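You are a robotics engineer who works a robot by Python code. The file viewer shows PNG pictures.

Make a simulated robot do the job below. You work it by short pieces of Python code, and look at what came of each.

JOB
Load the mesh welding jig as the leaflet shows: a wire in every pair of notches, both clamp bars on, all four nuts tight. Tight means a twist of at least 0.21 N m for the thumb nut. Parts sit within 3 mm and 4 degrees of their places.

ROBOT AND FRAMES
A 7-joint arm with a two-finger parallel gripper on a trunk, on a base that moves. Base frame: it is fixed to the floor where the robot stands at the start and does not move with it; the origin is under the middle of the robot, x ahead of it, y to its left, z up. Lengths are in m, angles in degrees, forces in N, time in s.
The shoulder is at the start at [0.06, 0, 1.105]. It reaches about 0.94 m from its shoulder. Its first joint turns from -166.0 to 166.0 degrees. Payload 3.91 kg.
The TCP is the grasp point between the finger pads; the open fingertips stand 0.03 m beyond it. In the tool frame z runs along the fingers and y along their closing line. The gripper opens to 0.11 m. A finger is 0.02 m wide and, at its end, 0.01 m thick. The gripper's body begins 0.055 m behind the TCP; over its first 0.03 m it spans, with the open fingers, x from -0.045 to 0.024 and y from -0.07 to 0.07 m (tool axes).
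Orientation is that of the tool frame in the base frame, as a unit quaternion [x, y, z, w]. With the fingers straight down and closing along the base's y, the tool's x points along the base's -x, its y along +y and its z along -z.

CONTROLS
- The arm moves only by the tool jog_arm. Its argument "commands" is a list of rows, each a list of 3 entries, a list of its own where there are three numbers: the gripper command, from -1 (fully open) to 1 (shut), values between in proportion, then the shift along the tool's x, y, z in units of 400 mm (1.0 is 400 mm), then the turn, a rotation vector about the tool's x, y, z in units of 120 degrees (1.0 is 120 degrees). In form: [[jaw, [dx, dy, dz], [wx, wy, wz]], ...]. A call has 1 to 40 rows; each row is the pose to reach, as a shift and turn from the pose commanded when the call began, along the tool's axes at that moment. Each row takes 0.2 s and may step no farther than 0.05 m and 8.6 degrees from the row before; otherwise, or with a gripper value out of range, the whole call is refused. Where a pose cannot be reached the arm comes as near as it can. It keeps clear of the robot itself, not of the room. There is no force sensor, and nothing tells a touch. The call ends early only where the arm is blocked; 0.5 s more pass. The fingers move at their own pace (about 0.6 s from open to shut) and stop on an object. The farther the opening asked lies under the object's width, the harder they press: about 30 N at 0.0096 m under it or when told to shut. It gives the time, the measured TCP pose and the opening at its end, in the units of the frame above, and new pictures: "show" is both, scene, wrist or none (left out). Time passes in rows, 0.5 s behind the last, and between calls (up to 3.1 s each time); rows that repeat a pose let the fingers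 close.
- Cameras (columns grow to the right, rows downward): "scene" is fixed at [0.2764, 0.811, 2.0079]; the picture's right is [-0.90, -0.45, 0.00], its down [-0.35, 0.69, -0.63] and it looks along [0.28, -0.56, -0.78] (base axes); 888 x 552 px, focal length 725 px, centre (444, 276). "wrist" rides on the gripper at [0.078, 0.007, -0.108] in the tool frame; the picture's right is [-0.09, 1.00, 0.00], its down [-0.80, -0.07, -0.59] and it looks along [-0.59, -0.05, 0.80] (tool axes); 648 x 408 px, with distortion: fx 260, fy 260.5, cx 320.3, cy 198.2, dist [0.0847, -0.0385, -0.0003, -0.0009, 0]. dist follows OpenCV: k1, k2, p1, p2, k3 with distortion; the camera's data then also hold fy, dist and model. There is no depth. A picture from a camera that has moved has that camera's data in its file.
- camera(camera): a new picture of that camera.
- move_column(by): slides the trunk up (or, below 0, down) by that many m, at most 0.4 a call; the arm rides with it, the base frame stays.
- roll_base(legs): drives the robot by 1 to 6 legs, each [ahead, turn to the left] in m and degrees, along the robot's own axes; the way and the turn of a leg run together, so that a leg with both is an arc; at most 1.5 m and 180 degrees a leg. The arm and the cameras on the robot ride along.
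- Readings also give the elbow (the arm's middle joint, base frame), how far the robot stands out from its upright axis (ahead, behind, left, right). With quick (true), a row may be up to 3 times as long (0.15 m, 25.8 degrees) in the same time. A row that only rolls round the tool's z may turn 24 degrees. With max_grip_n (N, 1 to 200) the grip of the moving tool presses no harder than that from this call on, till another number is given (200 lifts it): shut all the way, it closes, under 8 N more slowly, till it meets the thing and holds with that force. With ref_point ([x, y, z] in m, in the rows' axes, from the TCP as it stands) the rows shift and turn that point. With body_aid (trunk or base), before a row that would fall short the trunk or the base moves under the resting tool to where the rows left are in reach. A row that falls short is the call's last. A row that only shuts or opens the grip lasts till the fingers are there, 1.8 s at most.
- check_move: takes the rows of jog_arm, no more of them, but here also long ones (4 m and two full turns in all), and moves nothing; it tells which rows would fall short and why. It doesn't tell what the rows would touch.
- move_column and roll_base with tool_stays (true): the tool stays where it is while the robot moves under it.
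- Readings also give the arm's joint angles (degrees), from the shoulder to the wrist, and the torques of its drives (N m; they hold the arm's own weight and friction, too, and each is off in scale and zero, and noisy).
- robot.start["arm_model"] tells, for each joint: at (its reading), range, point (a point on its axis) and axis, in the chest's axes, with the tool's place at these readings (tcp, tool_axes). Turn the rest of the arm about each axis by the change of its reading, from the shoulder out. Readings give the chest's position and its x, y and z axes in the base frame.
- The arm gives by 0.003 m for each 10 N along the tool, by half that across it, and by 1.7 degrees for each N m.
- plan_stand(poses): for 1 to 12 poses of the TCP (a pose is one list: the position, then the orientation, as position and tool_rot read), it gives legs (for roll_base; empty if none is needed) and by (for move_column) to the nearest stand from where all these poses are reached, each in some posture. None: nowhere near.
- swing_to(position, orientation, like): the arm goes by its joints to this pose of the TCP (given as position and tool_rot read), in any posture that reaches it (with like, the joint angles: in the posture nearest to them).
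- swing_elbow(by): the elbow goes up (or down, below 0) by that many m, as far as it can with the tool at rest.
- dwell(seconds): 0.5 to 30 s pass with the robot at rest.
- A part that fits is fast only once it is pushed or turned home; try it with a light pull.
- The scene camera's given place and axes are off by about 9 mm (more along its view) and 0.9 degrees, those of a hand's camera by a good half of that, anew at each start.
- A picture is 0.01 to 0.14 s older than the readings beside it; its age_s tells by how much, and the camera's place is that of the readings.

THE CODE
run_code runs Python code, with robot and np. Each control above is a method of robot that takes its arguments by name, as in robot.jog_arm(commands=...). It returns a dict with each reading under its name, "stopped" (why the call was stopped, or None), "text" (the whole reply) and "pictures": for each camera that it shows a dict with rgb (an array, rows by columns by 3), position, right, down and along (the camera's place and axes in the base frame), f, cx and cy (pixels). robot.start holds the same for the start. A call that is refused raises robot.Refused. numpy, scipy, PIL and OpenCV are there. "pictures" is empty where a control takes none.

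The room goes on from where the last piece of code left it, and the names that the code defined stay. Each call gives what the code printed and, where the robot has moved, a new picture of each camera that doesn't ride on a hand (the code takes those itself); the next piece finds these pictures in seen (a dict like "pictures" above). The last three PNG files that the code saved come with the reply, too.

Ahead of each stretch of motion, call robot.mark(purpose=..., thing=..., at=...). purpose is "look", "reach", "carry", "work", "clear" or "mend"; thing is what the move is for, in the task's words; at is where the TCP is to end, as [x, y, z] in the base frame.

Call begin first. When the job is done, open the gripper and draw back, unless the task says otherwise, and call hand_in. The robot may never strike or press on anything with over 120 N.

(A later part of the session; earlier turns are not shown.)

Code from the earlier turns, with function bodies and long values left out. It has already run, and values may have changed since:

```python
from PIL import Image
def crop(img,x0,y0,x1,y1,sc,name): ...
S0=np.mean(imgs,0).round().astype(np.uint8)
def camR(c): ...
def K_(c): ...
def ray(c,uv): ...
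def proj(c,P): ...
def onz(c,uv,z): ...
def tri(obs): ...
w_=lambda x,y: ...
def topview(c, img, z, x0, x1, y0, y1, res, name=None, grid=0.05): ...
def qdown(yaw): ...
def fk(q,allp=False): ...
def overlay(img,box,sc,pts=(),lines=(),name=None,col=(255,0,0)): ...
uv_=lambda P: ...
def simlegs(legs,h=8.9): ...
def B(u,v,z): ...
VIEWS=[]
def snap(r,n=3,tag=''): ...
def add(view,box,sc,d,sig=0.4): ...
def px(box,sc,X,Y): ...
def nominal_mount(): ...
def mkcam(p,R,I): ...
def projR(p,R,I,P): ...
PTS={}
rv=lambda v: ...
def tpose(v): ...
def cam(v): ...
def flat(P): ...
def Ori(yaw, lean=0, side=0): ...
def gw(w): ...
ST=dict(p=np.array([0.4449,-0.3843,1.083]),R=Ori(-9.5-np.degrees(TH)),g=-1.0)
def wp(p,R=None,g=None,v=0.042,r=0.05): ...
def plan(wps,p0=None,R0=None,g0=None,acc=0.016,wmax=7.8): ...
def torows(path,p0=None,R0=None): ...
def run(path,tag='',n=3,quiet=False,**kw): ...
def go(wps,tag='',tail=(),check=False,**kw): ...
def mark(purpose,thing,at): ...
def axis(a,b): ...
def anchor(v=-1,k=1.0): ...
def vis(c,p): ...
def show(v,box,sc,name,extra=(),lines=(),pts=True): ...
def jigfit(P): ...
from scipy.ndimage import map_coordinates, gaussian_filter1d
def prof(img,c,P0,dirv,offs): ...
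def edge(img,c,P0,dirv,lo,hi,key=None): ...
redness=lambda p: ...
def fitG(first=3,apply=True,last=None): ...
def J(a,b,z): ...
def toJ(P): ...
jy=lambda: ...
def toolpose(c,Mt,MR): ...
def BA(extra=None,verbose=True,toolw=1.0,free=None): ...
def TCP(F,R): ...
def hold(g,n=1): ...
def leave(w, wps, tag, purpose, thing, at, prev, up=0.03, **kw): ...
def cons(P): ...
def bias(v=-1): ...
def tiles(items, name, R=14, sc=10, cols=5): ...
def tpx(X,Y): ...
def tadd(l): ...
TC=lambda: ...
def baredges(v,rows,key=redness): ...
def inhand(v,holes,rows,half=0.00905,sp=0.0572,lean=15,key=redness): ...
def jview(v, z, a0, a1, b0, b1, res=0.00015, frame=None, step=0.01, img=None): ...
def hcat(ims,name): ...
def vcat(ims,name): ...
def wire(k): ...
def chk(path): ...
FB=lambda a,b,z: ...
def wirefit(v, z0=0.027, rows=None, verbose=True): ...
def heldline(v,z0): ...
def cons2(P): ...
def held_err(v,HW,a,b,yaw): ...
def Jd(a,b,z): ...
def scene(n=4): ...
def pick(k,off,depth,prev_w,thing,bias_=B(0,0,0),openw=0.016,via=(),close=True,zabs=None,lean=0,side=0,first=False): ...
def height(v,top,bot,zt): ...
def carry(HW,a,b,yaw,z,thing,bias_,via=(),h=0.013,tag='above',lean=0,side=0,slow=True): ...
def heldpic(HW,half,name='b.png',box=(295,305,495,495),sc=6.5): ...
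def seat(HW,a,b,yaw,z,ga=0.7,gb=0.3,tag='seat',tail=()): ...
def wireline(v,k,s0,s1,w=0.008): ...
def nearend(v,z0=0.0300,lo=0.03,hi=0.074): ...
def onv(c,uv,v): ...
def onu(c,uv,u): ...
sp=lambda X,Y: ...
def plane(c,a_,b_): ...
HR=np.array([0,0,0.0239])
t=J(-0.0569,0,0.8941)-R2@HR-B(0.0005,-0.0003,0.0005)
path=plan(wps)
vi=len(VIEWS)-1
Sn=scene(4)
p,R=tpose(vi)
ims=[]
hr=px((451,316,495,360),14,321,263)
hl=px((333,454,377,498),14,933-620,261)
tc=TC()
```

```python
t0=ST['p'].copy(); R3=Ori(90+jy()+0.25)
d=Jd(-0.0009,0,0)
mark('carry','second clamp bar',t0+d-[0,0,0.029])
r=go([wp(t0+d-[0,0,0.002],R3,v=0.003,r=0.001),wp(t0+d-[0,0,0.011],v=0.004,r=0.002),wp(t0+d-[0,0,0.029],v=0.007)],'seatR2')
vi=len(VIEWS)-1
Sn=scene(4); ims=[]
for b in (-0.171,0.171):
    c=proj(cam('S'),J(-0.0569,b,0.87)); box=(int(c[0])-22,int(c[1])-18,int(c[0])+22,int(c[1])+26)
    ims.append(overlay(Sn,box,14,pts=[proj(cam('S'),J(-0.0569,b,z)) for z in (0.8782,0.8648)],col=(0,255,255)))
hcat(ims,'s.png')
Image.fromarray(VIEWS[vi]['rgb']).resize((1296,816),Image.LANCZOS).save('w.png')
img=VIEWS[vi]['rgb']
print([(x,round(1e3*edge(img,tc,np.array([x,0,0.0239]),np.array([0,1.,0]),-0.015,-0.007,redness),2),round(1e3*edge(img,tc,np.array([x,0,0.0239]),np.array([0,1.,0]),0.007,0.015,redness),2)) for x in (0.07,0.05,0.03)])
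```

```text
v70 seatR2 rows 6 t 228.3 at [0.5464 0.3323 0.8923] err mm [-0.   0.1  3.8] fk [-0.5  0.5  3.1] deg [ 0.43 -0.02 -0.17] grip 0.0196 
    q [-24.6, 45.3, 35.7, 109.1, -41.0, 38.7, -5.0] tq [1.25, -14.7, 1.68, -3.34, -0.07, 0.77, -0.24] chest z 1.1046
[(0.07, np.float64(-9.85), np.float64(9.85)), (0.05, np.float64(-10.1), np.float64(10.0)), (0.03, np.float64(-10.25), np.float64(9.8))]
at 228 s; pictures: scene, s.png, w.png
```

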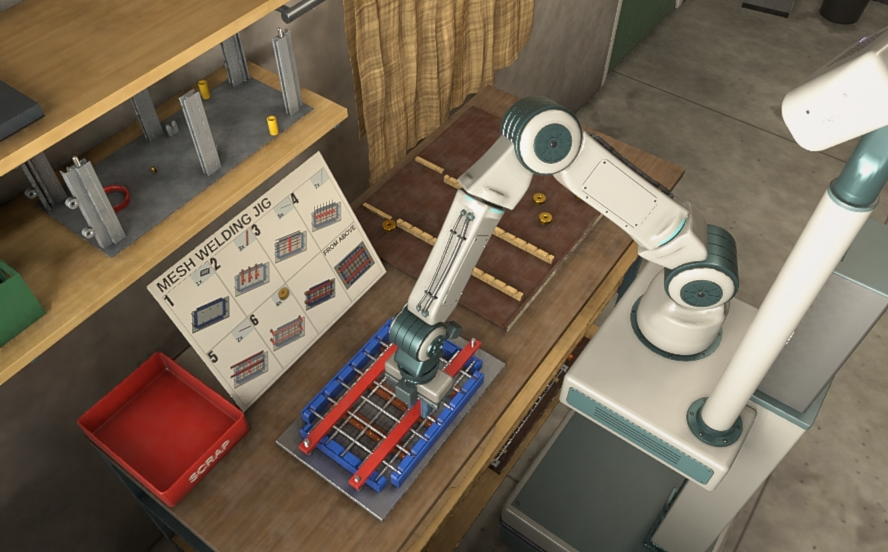

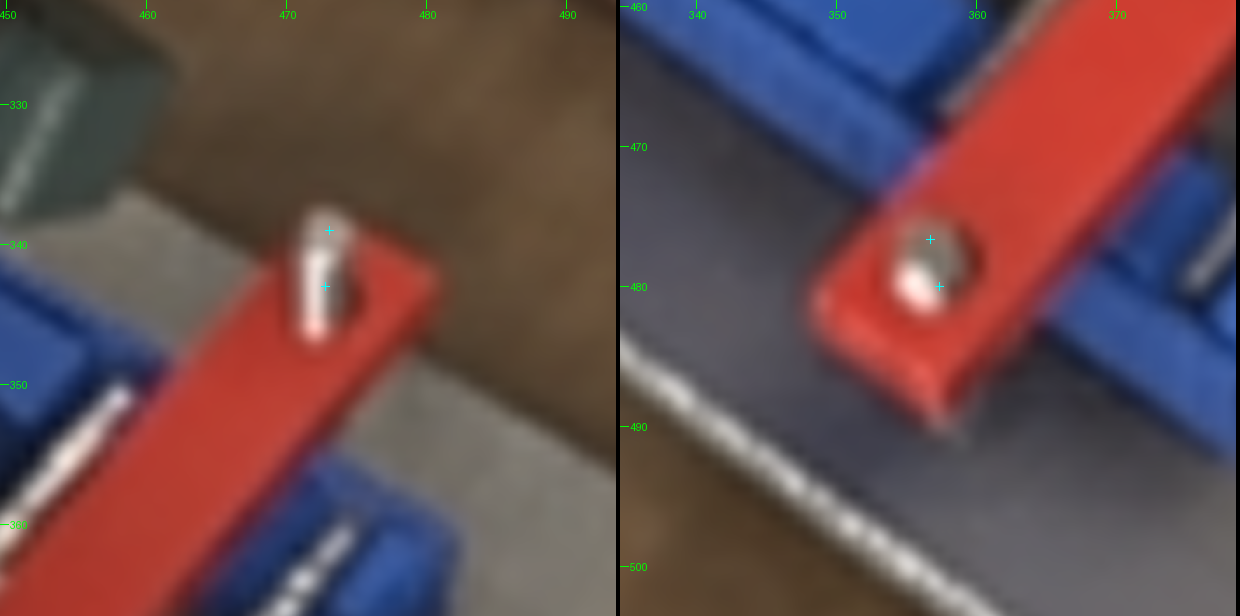

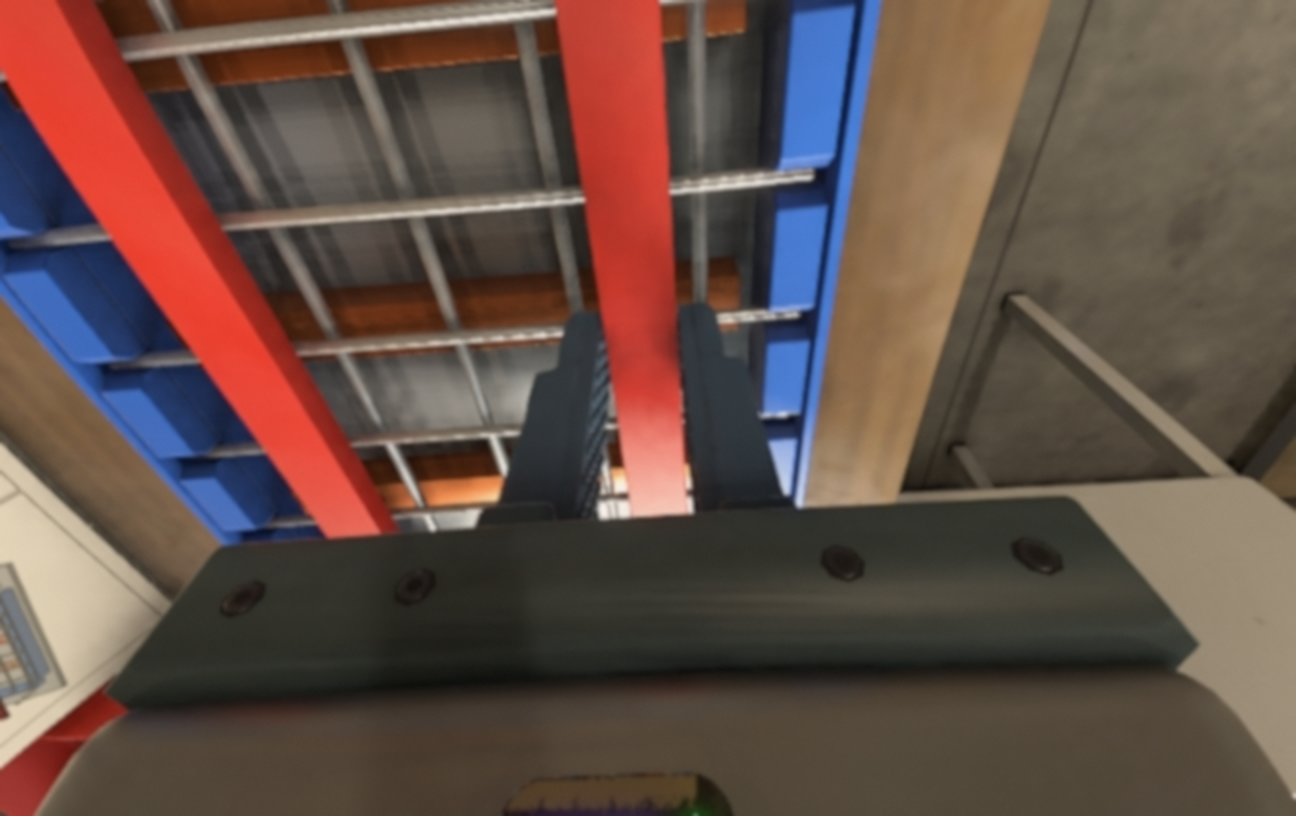

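```python
print(VIEWS[66]['tq'],VIEWS[65]['tq'],uv_(tpose(66)[0]),uv_(tpose(65)[0]))
def barbox(a,z,L=0.186,W=0.0102,T=0.0105):
    top=[J(a+sa*W,sb*L,z) for sa,sb in ((1,1),(1,-1),(-1,-1),(-1,1),(1,1))]
    return [proj(cam('S'),np.array(top))]
ims=[]
for a in (0.0569,-0.0569):
  row=[]
  for b in (-0.171,0.171):
    c=proj(cam('S'),J(a,b,0.865)); box=(int(c[0])-22,int(c[1])-18,int(c[0])+22,int(c[1])+18)
    row.append(overlay(Sn,box,14,pts=[proj(cam('S'),J(a,b,z)) for z in (0.8782,0.8648)],lines=barbox(a,0.8648),col=(0,255,255)))
  ims.append(row)
W,H=ims[0][0].size; o=Image.new('RGB',(2*W,2*H))
for i in range(2):
    for j in range(2): o.paste(ims[i][j],(j*W,i*H))
o.save('s.png')
for a in (0.0569,-0.0569):
  for b in (-0.16,-0.14,-0.12,0.08,0.1,0.12,0.14,0.16):
    P0=J(a,b,0.8648); print(a,b,round(1e3*edge(Sn,cam('S'),P0,Jd(1,0,0),0.007,0.016,redness),2),round(1e3*edge(Sn,cam('S'),P0,Jd(1,0,0),-0.018,-0.005,redness),2))
```

```text
[  0.86 -20.87   3.72  -5.28  -0.25   0.08  -0.16] [  0.16 -20.63   3.69  -6.21  -0.28   0.09  -0.08] [0.661  0.3307 0.89  ] [0.6598 0.3309 0.9177]
0.0569 -0.16 10.9 -5.85
0.0569 -0.14 8.95 -9.3
0.0569 -0.12 7.35 -16.2
0.0569 0.08 9.6 -12.05
0.0569 0.1 9.7 -12.8
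0.0569 0.12 9.3 -12.25
0.0569 0.14 10.05 -14.15
0.0569 0.16 9.5 -14.05
-0.0569 -0.16 8.6 -13.65
-0.0569 -0.14 8.4 -13.7
-0.0569 -0.12 9.2 -13.85
-0.0569 0.08 10.95 -10.6
-0.0569 0.1 11.35 -10.35
-0.0569 0.12 11.0 -10.0
-0.0569 0.14 11.75 -11.0
-0.0569 0.16 11.6 -11.05
at 228 s; pictures: s.png
```

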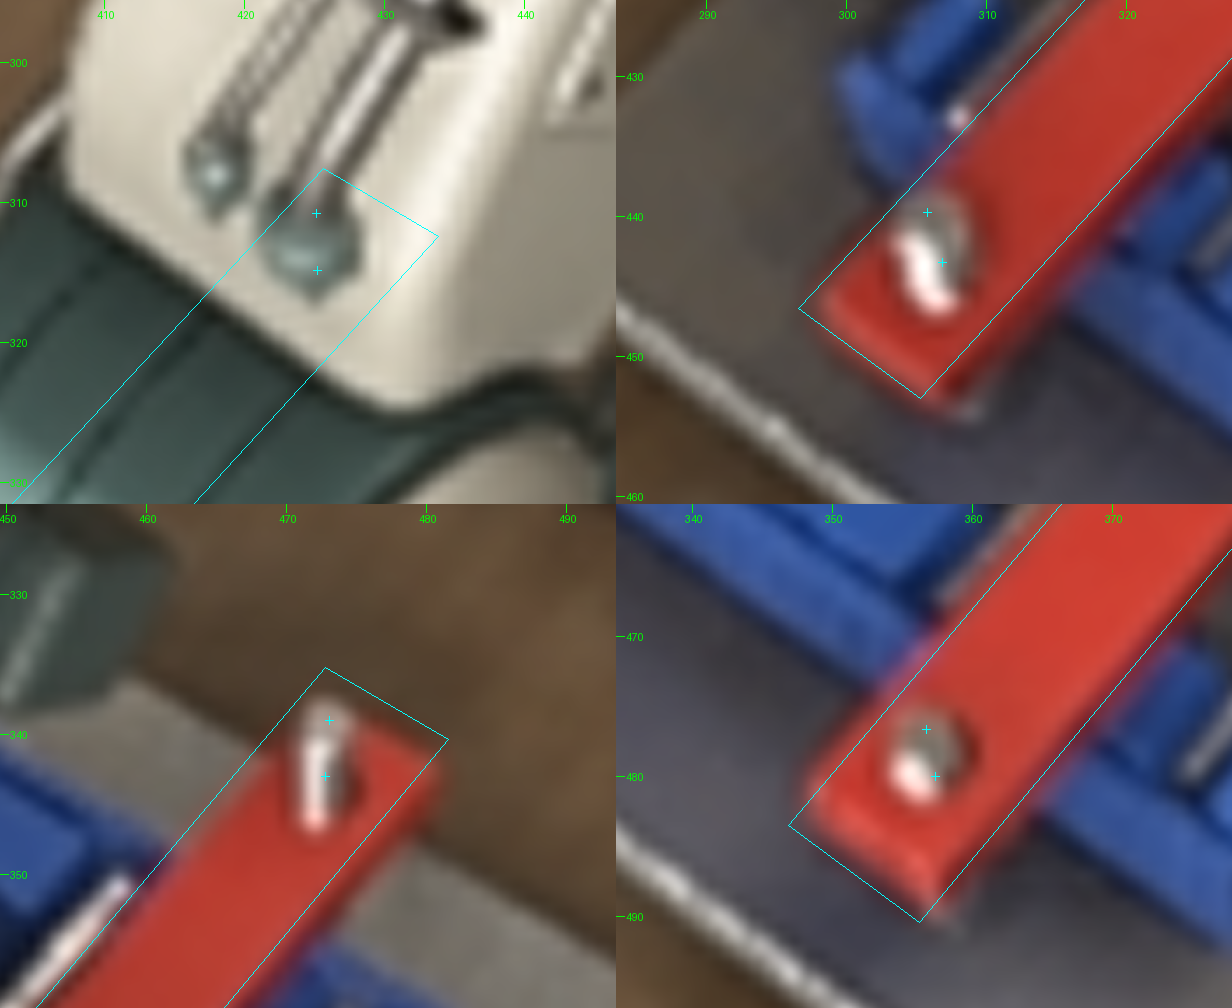

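```python
items=[]
for k in ('snl','snr','sfr','sfl'):
    P=PTS[k]-[0,0,0.018]; l=[]
    for v in range(3,len(VIEWS)):
        c=cam(v)
        if vis(c,P):
            uv=proj(c,P)
            if 15<uv[0]<633 and 15<uv[1]<250:
                d=P-c['position']; l.append((np.linalg.norm(d),v,np.degrees(np.arccos(-d[2]/np.linalg.norm(d)))))
    l.sort(); print(k,[(round(a,3),b,round(c)) for a,b,c in l[:6]])
    items+=[(v,P,k) for _,v,_ in l[:3]]
tiles(items,'t.png',R=30,sc=5,cols=4)
overlay(Sn,(300,400,420,500),10,name='s.png')
```

```text
snl [(np.float64(0.136), 38, 28), (np.float64(0.138), 6, 41), (np.float64(0.147), 37, 25), (np.float64(0.147), 5, 38), (np.float64(0.154), 42, 38), (np.float64(0.165), 41, 37)]
snr [(np.float64(0.141), 13, 53), (np.float64(0.152), 12, 49), (np.float64(0.156), 62, 39), (np.float64(0.166), 61, 36), (np.float64(0.175), 58, 47), (np.float64(0.183), 57, 43)]
sfr [(np.float64(0.219), 12, 63), (np.float64(0.262), 9, 67), (np.float64(0.326), 4, 62)]
sfl [(np.float64(0.198), 5, 54), (np.float64(0.208), 37, 50), (np.float64(0.221), 41, 53), (np.float64(0.224), 4, 46), (np.float64(0.249), 10, 70), (np.float64(0.253), 9, 67)]
at 228 s; pictures: t.png, s.png
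```

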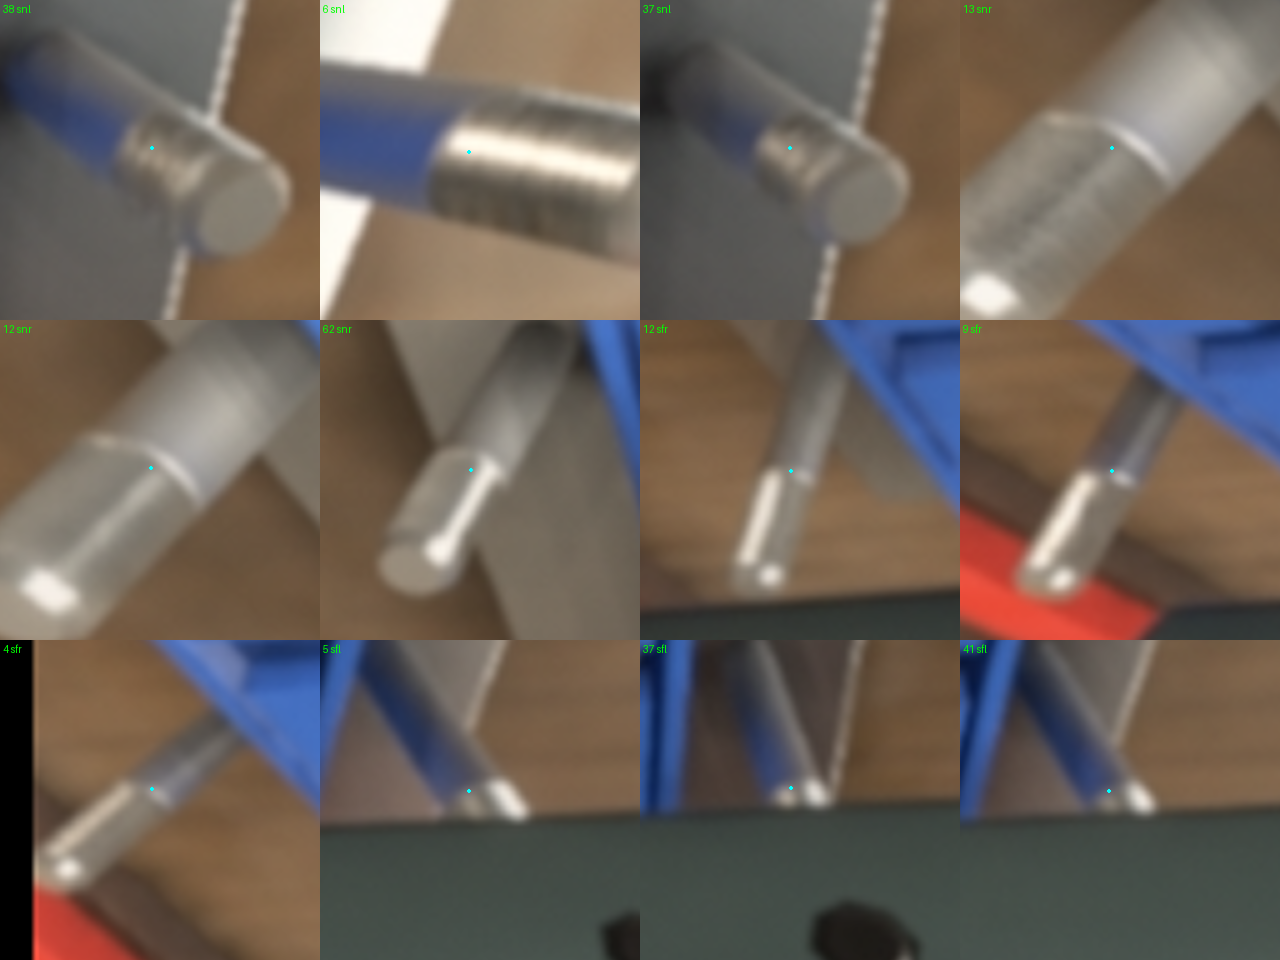

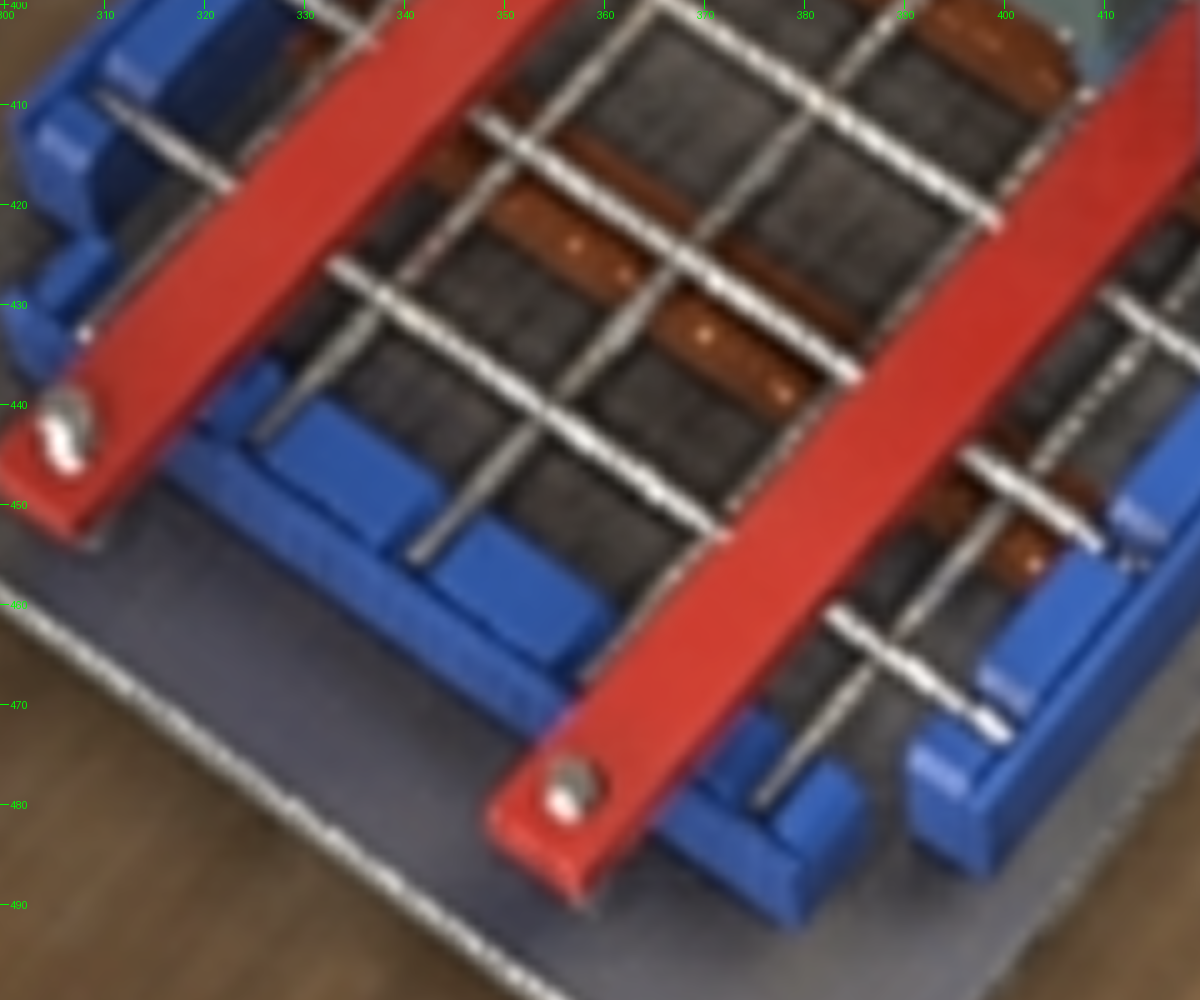

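```python
Sn=scene(12); cS=cam('S')
def medge(img,c,Ps,dirv,lo,hi,key=redness):
    offs=np.arange(lo,hi,0.00005)
    pr=np.mean([key(prof(img,c,P,dirv,offs)) for P in Ps],0)
    a_,b_=pr[:10].mean(),pr[-10:].mean()
    return lo+np.sum((pr-b_)/(a_-b_))*0.00005, offs[np.argmax(np.abs(gaussian_filter1d(pr,3,order=1)))]
rg=lambda p:p[:,0]-p[:,1]
for nm,a,z in (('R1',0.0569,0.8635),('R2',-0.0569,0.871)):
    far=medge(Sn,cS,[J(a,b,z) for b in np.arange(0.170,0.181,0.001)],Jd(1,0,0),0.0065,0.015,rg)
    far2=medge(Sn,cS,[J(a,b,z) for b in np.arange(0.10,0.13,0.001)],Jd(1,0,0),0.005,0.015,rg)
    near=medge(Sn,cS,[J(a,b,z-0.0105) for b in np.arange(0.166,0.181,0.001)],Jd(1,0,0),-0.016,-0.005,rg)
    end=medge(Sn,cS,[J(a+x,0,z-0.0105) for x in np.arange(-0.006,0.0061,0.001)],Jd(0,1,0),0.178,0.190,rg)
    print(nm,np.round(np.array([far,far2,near,end])*1e3,2).tolist())
ims=[]
for a,z in ((0.0569,0.8635),(-0.0569,0.871)):
    c=proj(cS,J(a,0.171,0.868)); box=(int(c[0])-13,int(c[1])-12,int(c[0])+13,int(c[1])+14)
    circ=lambda r_,z_:proj(cS,np.array([J(a+r_*np.cos(t),0.171+r_*np.sin(t),z_) for t in np.linspace(0,2*np.pi,30)]))
    ims.append(overlay(Sn,box,24,lines=[circ(0.003,0.8782),circ(0.005,z)],col=(0,255,255)))
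hcat(ims,'s.png')
```

```text
R1 [[10.98, 10.8], [10.35, 10.4], [-8.96, -8.35], [183.16, 183.1]]
R2 [[10.42, 10.05], [9.18, 9.05], [-9.5, -9.3], [182.93, 182.85]]
at 228 s; pictures: s.png
```

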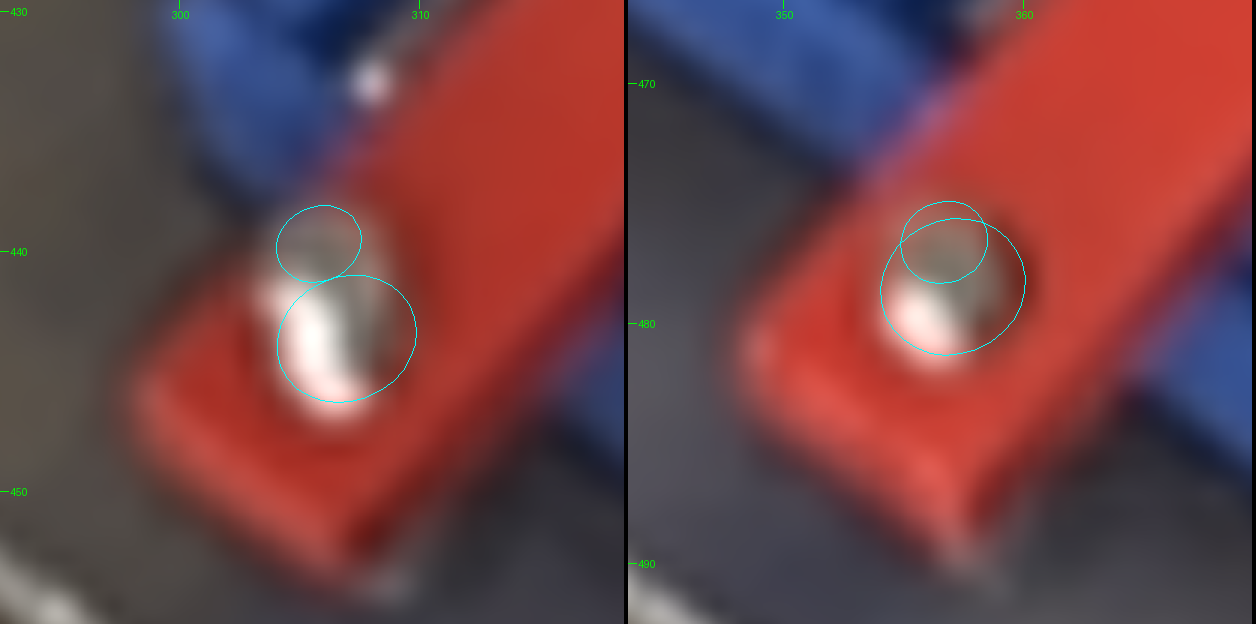

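```python
t0=ST['p'].copy(); R4=Ori(90+jy()+0.25-0.14); d=Jd(0.0004,0.0002,0)
mark('work','second clamp bar',t0+d-[0,0,0.002])
path=[(t0+d*0.5+[0,0,0.003],R4,1.0),(t0+d+[0,0,0.0035],R4,1.0),(t0+d+[0,0,0.0015],R4,1.0),(t0+d-[0,0,0.0005],R4,1.0),(t0+d-[0,0,0.002],R4,1.0)]
r=run(path,'seatR2b')
Sn=scene(6); ims=[]
for b in (-0.171,0.171):
    c=proj(cam('S'),J(-0.0569,b,0.87)); box=(int(c[0])-22,int(c[1])-18,int(c[0])+22,int(c[1])+26)
    ims.append(overlay(Sn,box,14,pts=[proj(cam('S'),J(-0.0569,b,z)) for z in (0.8782,0.8635)],lines=barbox(-0.0569,0.8635,L=0.184),col=(0,255,255)))
hcat(ims,'s.png')
```

```text
v71 seatR2b rows 5 t 229.5 at [0.5475 0.3334 0.8912] err mm [0.8 1.  4.7] fk [-1.5 -0.2  4. ] deg [0.21 0.02 0.05] grip 0.0196 
    q [-24.8, 45.5, 35.6, 108.7, -40.9, 39.1, -5.2] tq [-0.09, -13.56, 1.29, -3.84, -0.32, -0.07, -0.06] chest z 1.1035
at 230 s; pictures: scene, s.png
```

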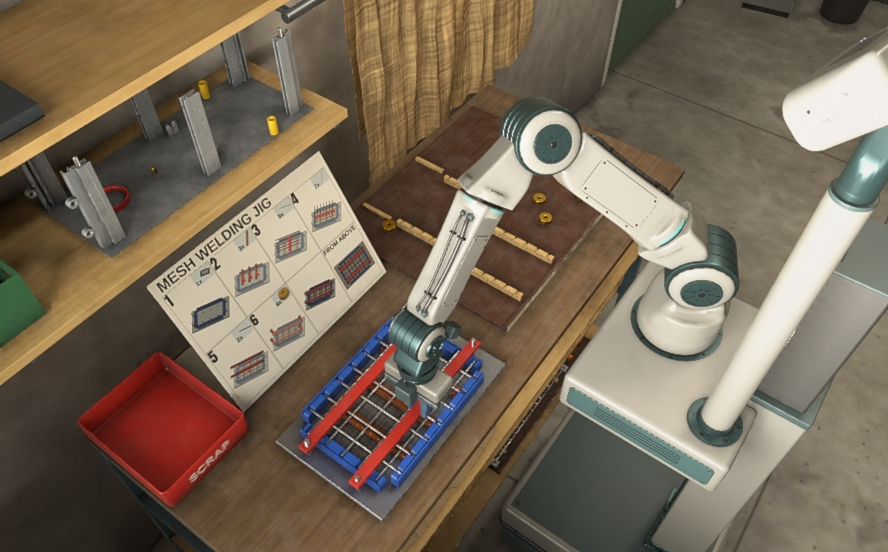

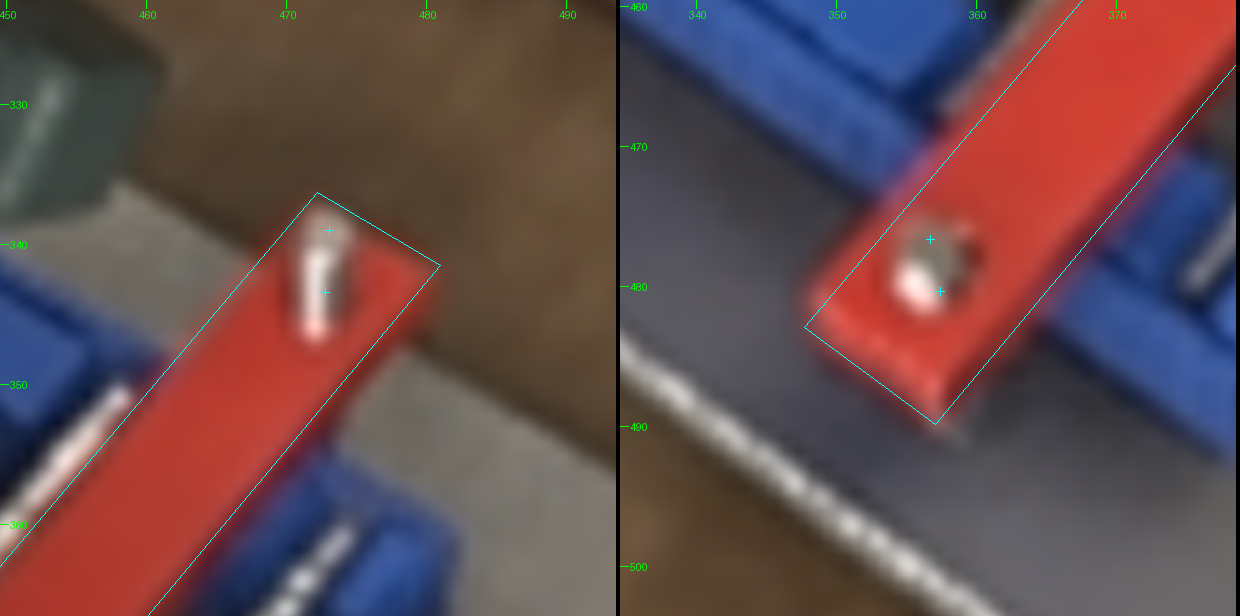

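```python
Sn=scene(10)
print({k:np.round(toJ(v),4).tolist() for k,v in PTS.items() if k[0] in 'LBPp' or k[0] in 'cC'})
print([(i,c['tag'],np.round(toJ(c['cmd'][0]),4).tolist()) for i,c in enumerate(VIEWS) if 34<=i<63])
ls=[proj(cS,np.array([J(-0.108,b,0.851),J(0.108,b,0.851)])) for b in (0.135,0.09,0.045)]
a=overlay(Sn,(360,425,430,495),12,name=None); b_=overlay(S0,(360,425,430,495),12,name=None)
hcat([a,b_],'s.png')
```

```text
{'B1n': [0.034, -0.7332, 0.8424], 'B1f': [0.148, -0.7254, 0.8425], 'L2n': [0.06, -0.763, 0.8296], 'L3n': [0.0516, -0.6853, 0.8297], 'L8r': [0.151, -0.6007, 0.8421], 'L7r': [0.179, -0.601, 0.8422], 'L8l': [0.1513, -0.3002, 0.8422], 'Pfr': [0.1219, -0.1898, 0.8297], 'Pnr': [-0.1219, -0.1898, 0.8296], 'pnr': [-0.057, -0.0763, 0.841], 'pnm': [-0.0571, -0.0001, 0.8408], 'pfm': [0.0571, -0.0, 0.8407], 'pfl': [0.0571, 0.0763, 0.8406], 'L1n': [0.0639, -0.8133, 0.8296], 'pfr': [0.0571, -0.0762, 0.8407], 'Pfl': [0.1219, 0.1899, 0.8299], 'pnl': [-0.0572, 0.0763, 0.8406], 'B2n': [0.2249, -0.7395, 0.8424], 'B2f': [0.3391, -0.74, 0.8425], 'B3n': [0.2248, -0.7876, 0.8425], 'B3f': [0.3399, -0.7881, 0.8421], 'L2f': [0.3605, -0.7697, 0.8296], 'L3f': [0.3521, -0.6899, 0.8296], 'L1f': [0.3644, -0.816, 0.8298], 'B2jn': [-0.0571, -0.0009, 0.8459], 'B2jf': [0.0571, -0.0009, 0.8459], 'B1jf': [0.0568, 0.0754, 0.846], 'B1jn': [-0.0575, 0.0755, 0.846], 'B3jf': [0.0577, -0.0766, 0.8459], 'B3jn': [-0.0563, -0.0768, 0.8459], 'L7l': [0.1796, -0.3004, 0.8423]}
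[(34, 'seat', [-0.0756, -0.0373, 0.8762]), (35, 'atS10', [0.0326, -0.4235, 0.8688]), (36, 'close', [0.0326, -0.4235, 0.8688]), (37, 'above', [-0.0183, 0.1139, 0.8918]), (38, 'seat', [-0.0183, 0.1138, 0.8785]), (39, 'atS9', [0.1163, -0.4237, 0.869]), (40, 'close', [0.1163, -0.4237, 0.869]), (41, 'above', [-0.0176, 0.0759, 0.8922]), (42, 'seat', [-0.0175, 0.0772, 0.8803]), (43, 'atS6', [-0.019, -0.5301, 0.8571]), (44, 'close', [-0.019, -0.5301, 0.8571]), (45, 'above', [-0.0559, 0.0385, 0.8946]), (46, 'seat', [-0.0559, 0.0384, 0.8812]), (47, 'atS2', [0.0242, -0.7996, 0.8569]), (48, 'close', [0.0242, -0.7996, 0.8569]), (49, 'above', [-0.058, 0.0005, 0.8943]), (50, 'seat', [-0.0581, 0.0001, 0.8823]), (51, 'overS5', [0.1856, -0.6177, 0.8739]), (52, 'close', [0.1856, -0.6186, 0.8569]), (53, 'above', [-0.0561, -0.038, 0.8945]), (54, 'seat', [-0.0558, -0.0384, 0.8819]), (55, 'atS11', [0.3386, -0.5399, 0.864]), (56, 'close', [0.3386, -0.5399, 0.864]), (57, 'above', [-0.0562, -0.0766, 0.8921]), (58, 'seat', [-0.0566, -0.0755, 0.8787]), (59, 'atS12', [0.3593, -0.4281, 0.8602]), (60, 'close', [0.3593, -0.4281, 0.8602]), (61, 'above', [-0.0563, -0.1144, 0.8934]), (62, 'seat', [-0.0562, -0.1146, 0.8817])]
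at 230 s; pictures: s.png
```

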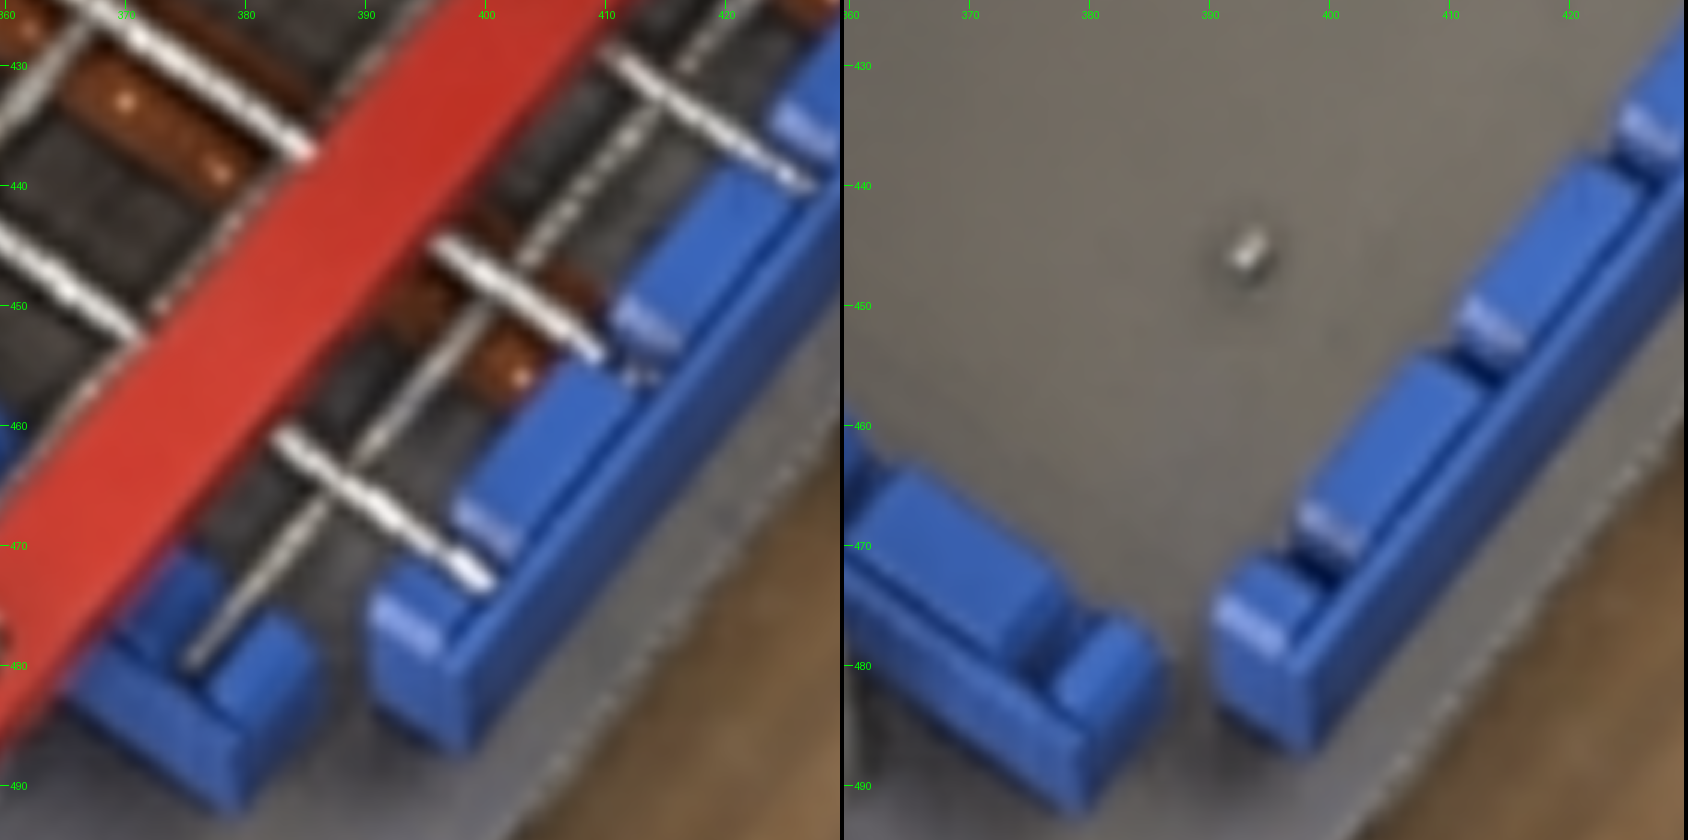

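```python
br=lambda p:p[:,0]*0.5+p[:,1]*0.5
def wpos(img,c,Ps,dirv,lo=-0.006,hi=0.006):
    offs=np.arange(lo,hi,0.00005); pr=np.mean([br(prof(img,c,P,dirv,offs)) for P in Ps],0)
    w=np.clip(pr-(pr.max()*0.5+pr.min()*0.5),0,None); return (w*offs).sum()/w.sum()
for b in (0.1143,0.0762,0.0381):
    print(b,[(a0,round(1e3*wpos(Sn,cS,[J(a,b,0.851) for a in np.arange(a0-0.004,a0+0.0041,0.001)],Jd(0,1,0)),2)) for a0 in (-0.099,-0.087,-0.02,0.0,0.02,0.075,0.087)])
ims=[jview(v,0.851,-0.12,-0.02,0.06,0.14,res=0.0002) for v in (41,42,45,46)]
hcat(ims,'s.png')
ims=[jview(v,0.851,-0.12,0.12,-0.1,0.14,res=0.0003) for v in (69,71)]
hcat(ims,'t.png')
```

```text
0.1143 [(-0.099, np.float64(0.4)), (-0.087, np.float64(0.46)), (-0.02, np.float64(0.04)), (0.0, np.float64(0.21)), (0.02, np.float64(0.01)), (0.075, np.float64(0.03)), (0.087, np.float64(0.05))]
0.0762 [(-0.099, np.float64(-5.42)), (-0.087, np.float64(1.13)), (-0.02, np.float64(0.87)), (0.0, np.float64(0.86)), (0.02, np.float64(1.01)), (0.075, np.float64(0.97)), (0.087, np.float64(0.91))]
0.0381 [(-0.099, np.float64(-0.33)), (-0.087, np.float64(0.79)), (-0.02, np.float64(0.73)), (0.0, np.float64(0.48)), (0.02, np.float64(0.33)), (0.075, np.float64(0.95)), (0.087, np.float64(0.47))]
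at 230 s; pictures: s.png, t.png
```

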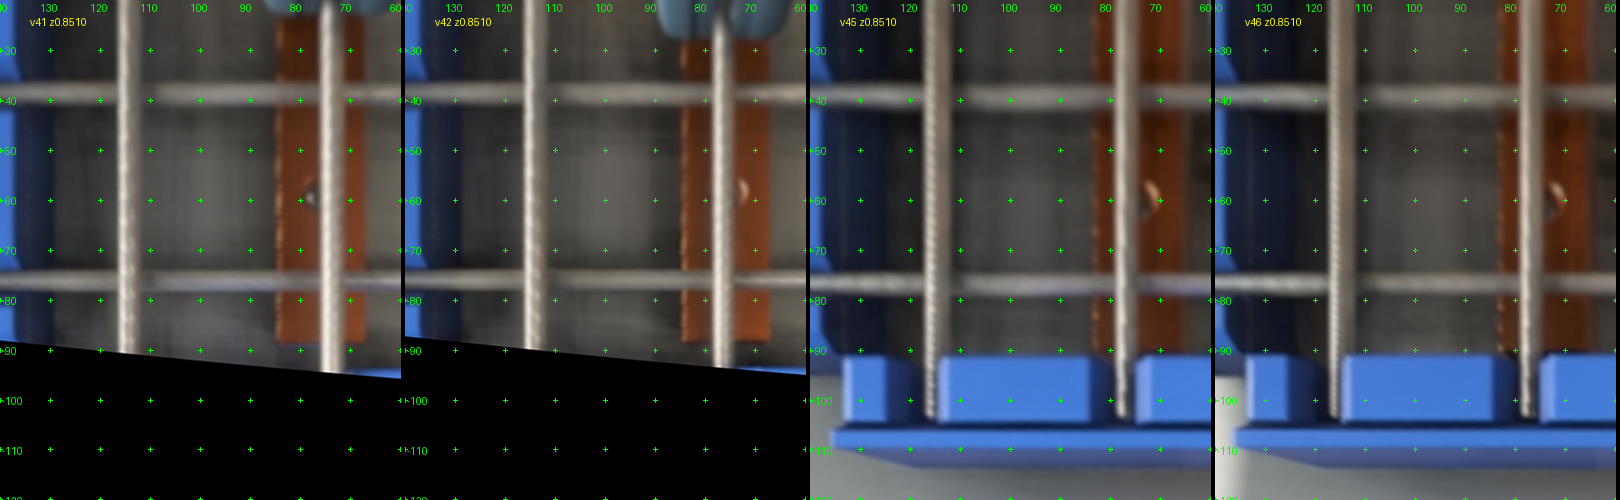

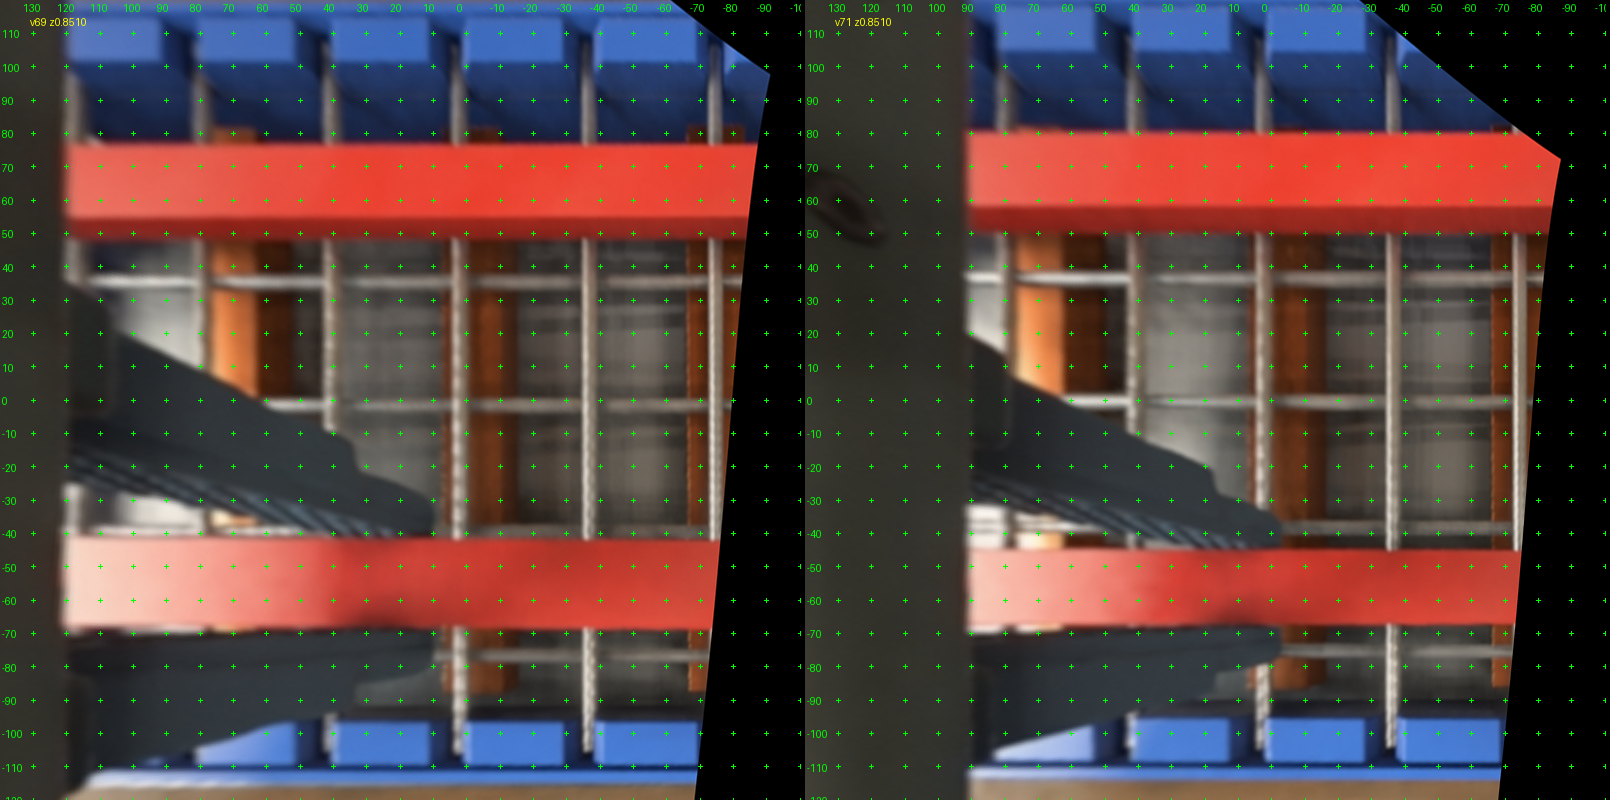

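```python
def ends(Sn,zs=(0.8635,0.871)):
  for nm,a,z in (('R1',0.0569,zs[0]),('R2',-0.0569,zs[1])):
    far=medge(Sn,cS,[J(a,b,z) for b in np.arange(0.170,0.181,0.001)],Jd(1,0,0),0.0065,0.015,rg)
    far2=medge(Sn,cS,[J(a,b,z) for b in np.arange(0.10,0.13,0.001)],Jd(1,0,0),0.005,0.015,rg)
    near=medge(Sn,cS,[J(a,b,z-0.0105) for b in np.arange(0.166,0.181,0.001)],Jd(1,0,0),-0.016,-0.005,rg)
    end=medge(Sn,cS,[J(a+x,0,z-0.0105) for x in np.arange(-0.006,0.0061,0.001)],Jd(0,1,0),0.178,0.190,rg)
    print(nm,np.round(np.array([far,far2,near,end])*1e3,2).tolist())
ends(Sn)
ims=[]
for a,b,z in ((-0.0569,-0.171,0.8635),(-0.0569,0.171,0.871)):
    c=proj(cS,J(a,b,0.868)); box=(int(c[0])-13,int(c[1])-12,int(c[0])+13,int(c[1])+14)
    circ=lambda r_,z_:proj(cS,np.array([J(a+r_*np.cos(t),b+r_*np.sin(t),z_) for t in np.linspace(0,2*np.pi,30)]))
    ims.append(overlay(Sn,box,24,lines=[circ(0.003,0.8782),circ(0.005,z)],col=(0,255,255)))
hcat(ims,'s.png')
# closest views of a bar hole on the board
items=[]
for P,k in ((B(0.7706-0.171,0.0553,0.8372),'R2n'),(B(0.7999-0.171,-0.3154,0.8372),'R1n'),(B(0.7999+0.171,-0.3154,0.8372),'R1f')):
    l=[]
    for v in range(1,64):
        c=cam(v)
        if vis(c,P):
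            uv=proj(c,P)
            if 15<uv[0]<633 and 15<uv[1]<250:
                d=P-c['position']; l.append((np.linalg.norm(d),v))
    l.sort(); print(k,l[:4]); items+=[(v,P,k) for _,v in l[:2]]
items+=[(13,PTS['snr']-[0,0,0.018],'s'),(38,PTS['snl']-[0,0,0.01],'s')]
tiles(items,'t.png',R=30,sc=5,cols=4)
```

```text
R1 [[11.0, 10.7], [10.35, 10.35], [-8.98, -8.2], [183.16, 183.0]]
R2 [[10.47, 10.15], [9.38, 9.2], [-9.41, -9.15], [183.11, 183.1]]
R2n [(np.float64(0.25627984585284935), 62), (np.float64(0.26404367147661684), 61), (np.float64(0.2826187003344919), 58), (np.float64(0.28782207632161433), 57)]
R1n [(np.float64(0.1491579076025536), 3), (np.float64(0.1958849600009798), 2), (np.float64(0.21116805552470302), 44), (np.float64(0.2112487421665375), 43)]
R1f [(np.float64(0.23860136215172664), 8), (np.float64(0.25954457689009264), 11), (np.float64(0.2650766134381471), 7)]
at 230 s; pictures: s.png, t.png
```

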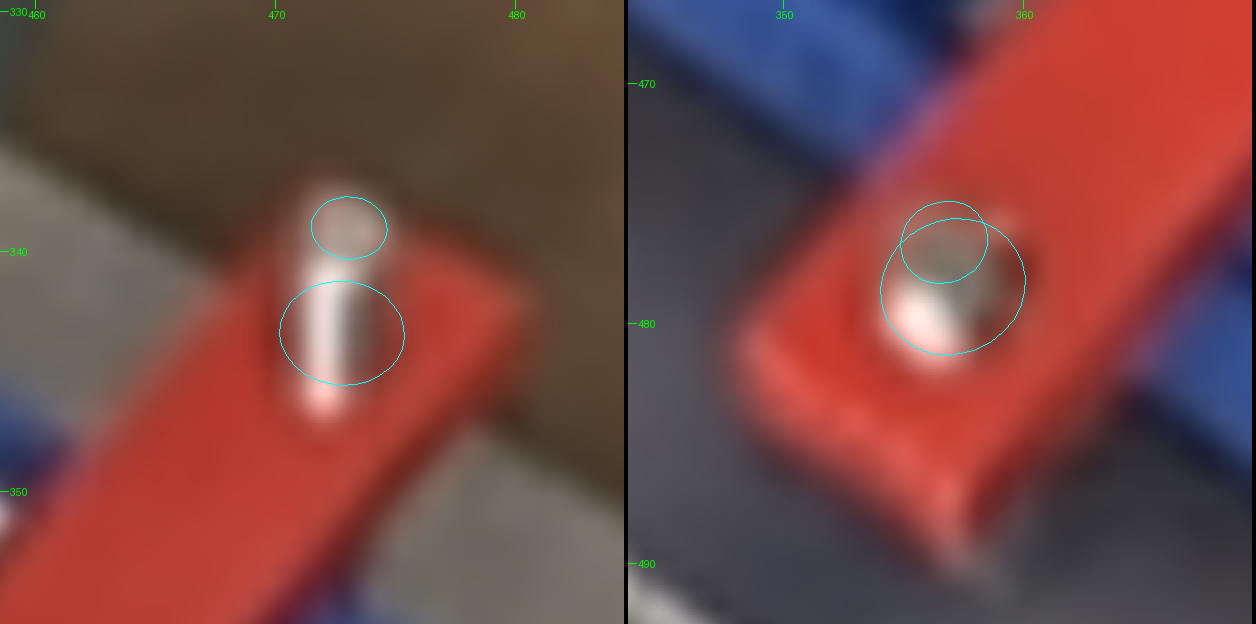

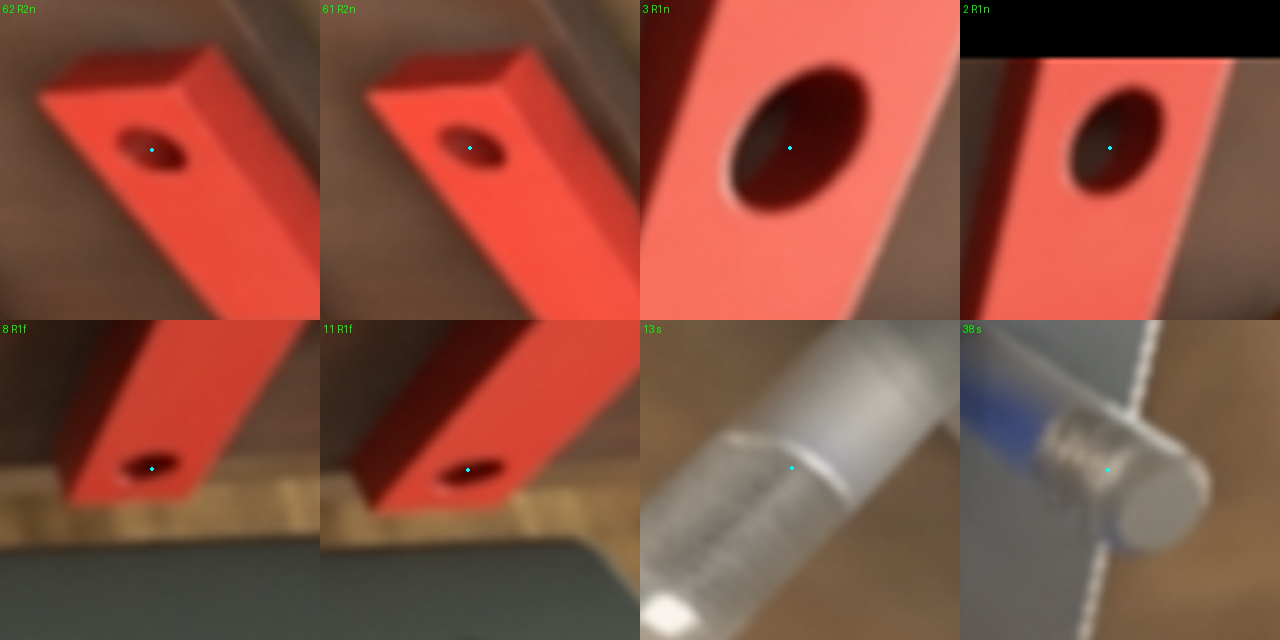

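```python
t0=ST['p'].copy(); print(toJ(t0))
jb=toJ(t0)[1]; R5=Ori(90+jy()+0.11)
mark('mend','second clamp bar',J(-0.057,jb,0.886))
path=[(J(-0.0575,jb,0.892),R5,1.0),(J(-0.057,jb,0.895),R5,1.0),(J(-0.057,jb,0.8945),R5,1.0),(J(-0.057,jb,0.8915),R5,1.0),(J(-0.057,jb,0.8885),R5,1.0),(J(-0.057,jb,0.886),R5,1.0)]
r=run(path,'seatR2c')
Sn=scene(8); ims=[]
for b in (-0.171,0.171):
    c=proj(cam('S'),J(-0.0569,b,0.87)); box=(int(c[0])-22,int(c[1])-18,int(c[0])+22,int(c[1])+26)
    ims.append(overlay(Sn,box,14,pts=[proj(cam('S'),J(-0.0569,b,z)) for z in (0.8782,0.8635)],lines=barbox(-0.0569,0.8635,L=0.184),col=(0,255,255)))
hcat(ims,'s.png'); ends(Sn,(0.8635,0.8635))
```

```text
[-0.0579  0.0005  0.8865]
v72 seatR2c rows 6 t 231.1 at [0.5473 0.3324 0.8882] err mm [-0.3  0.1  2.2] fk [-1.4 -0.   1.4] deg [-0.61 -0.06 -0.02] grip 0.0196 
    q [-25.4, 45.9, 35.1, 108.2, -41.0, 39.8, -5.0] tq [0.33, -17.48, 2.36, -4.56, -0.28, -0.17, -0.1] chest z 1.1035
R1 [[11.04, 10.85], [10.37, 10.4], [-8.89, -8.25], [183.05, 182.9]]
R2 [[11.81, 11.25], [10.76, 10.95], [-8.4, -7.4], [183.13, 183.05]]
at 231 s; pictures: scene, s.png
```

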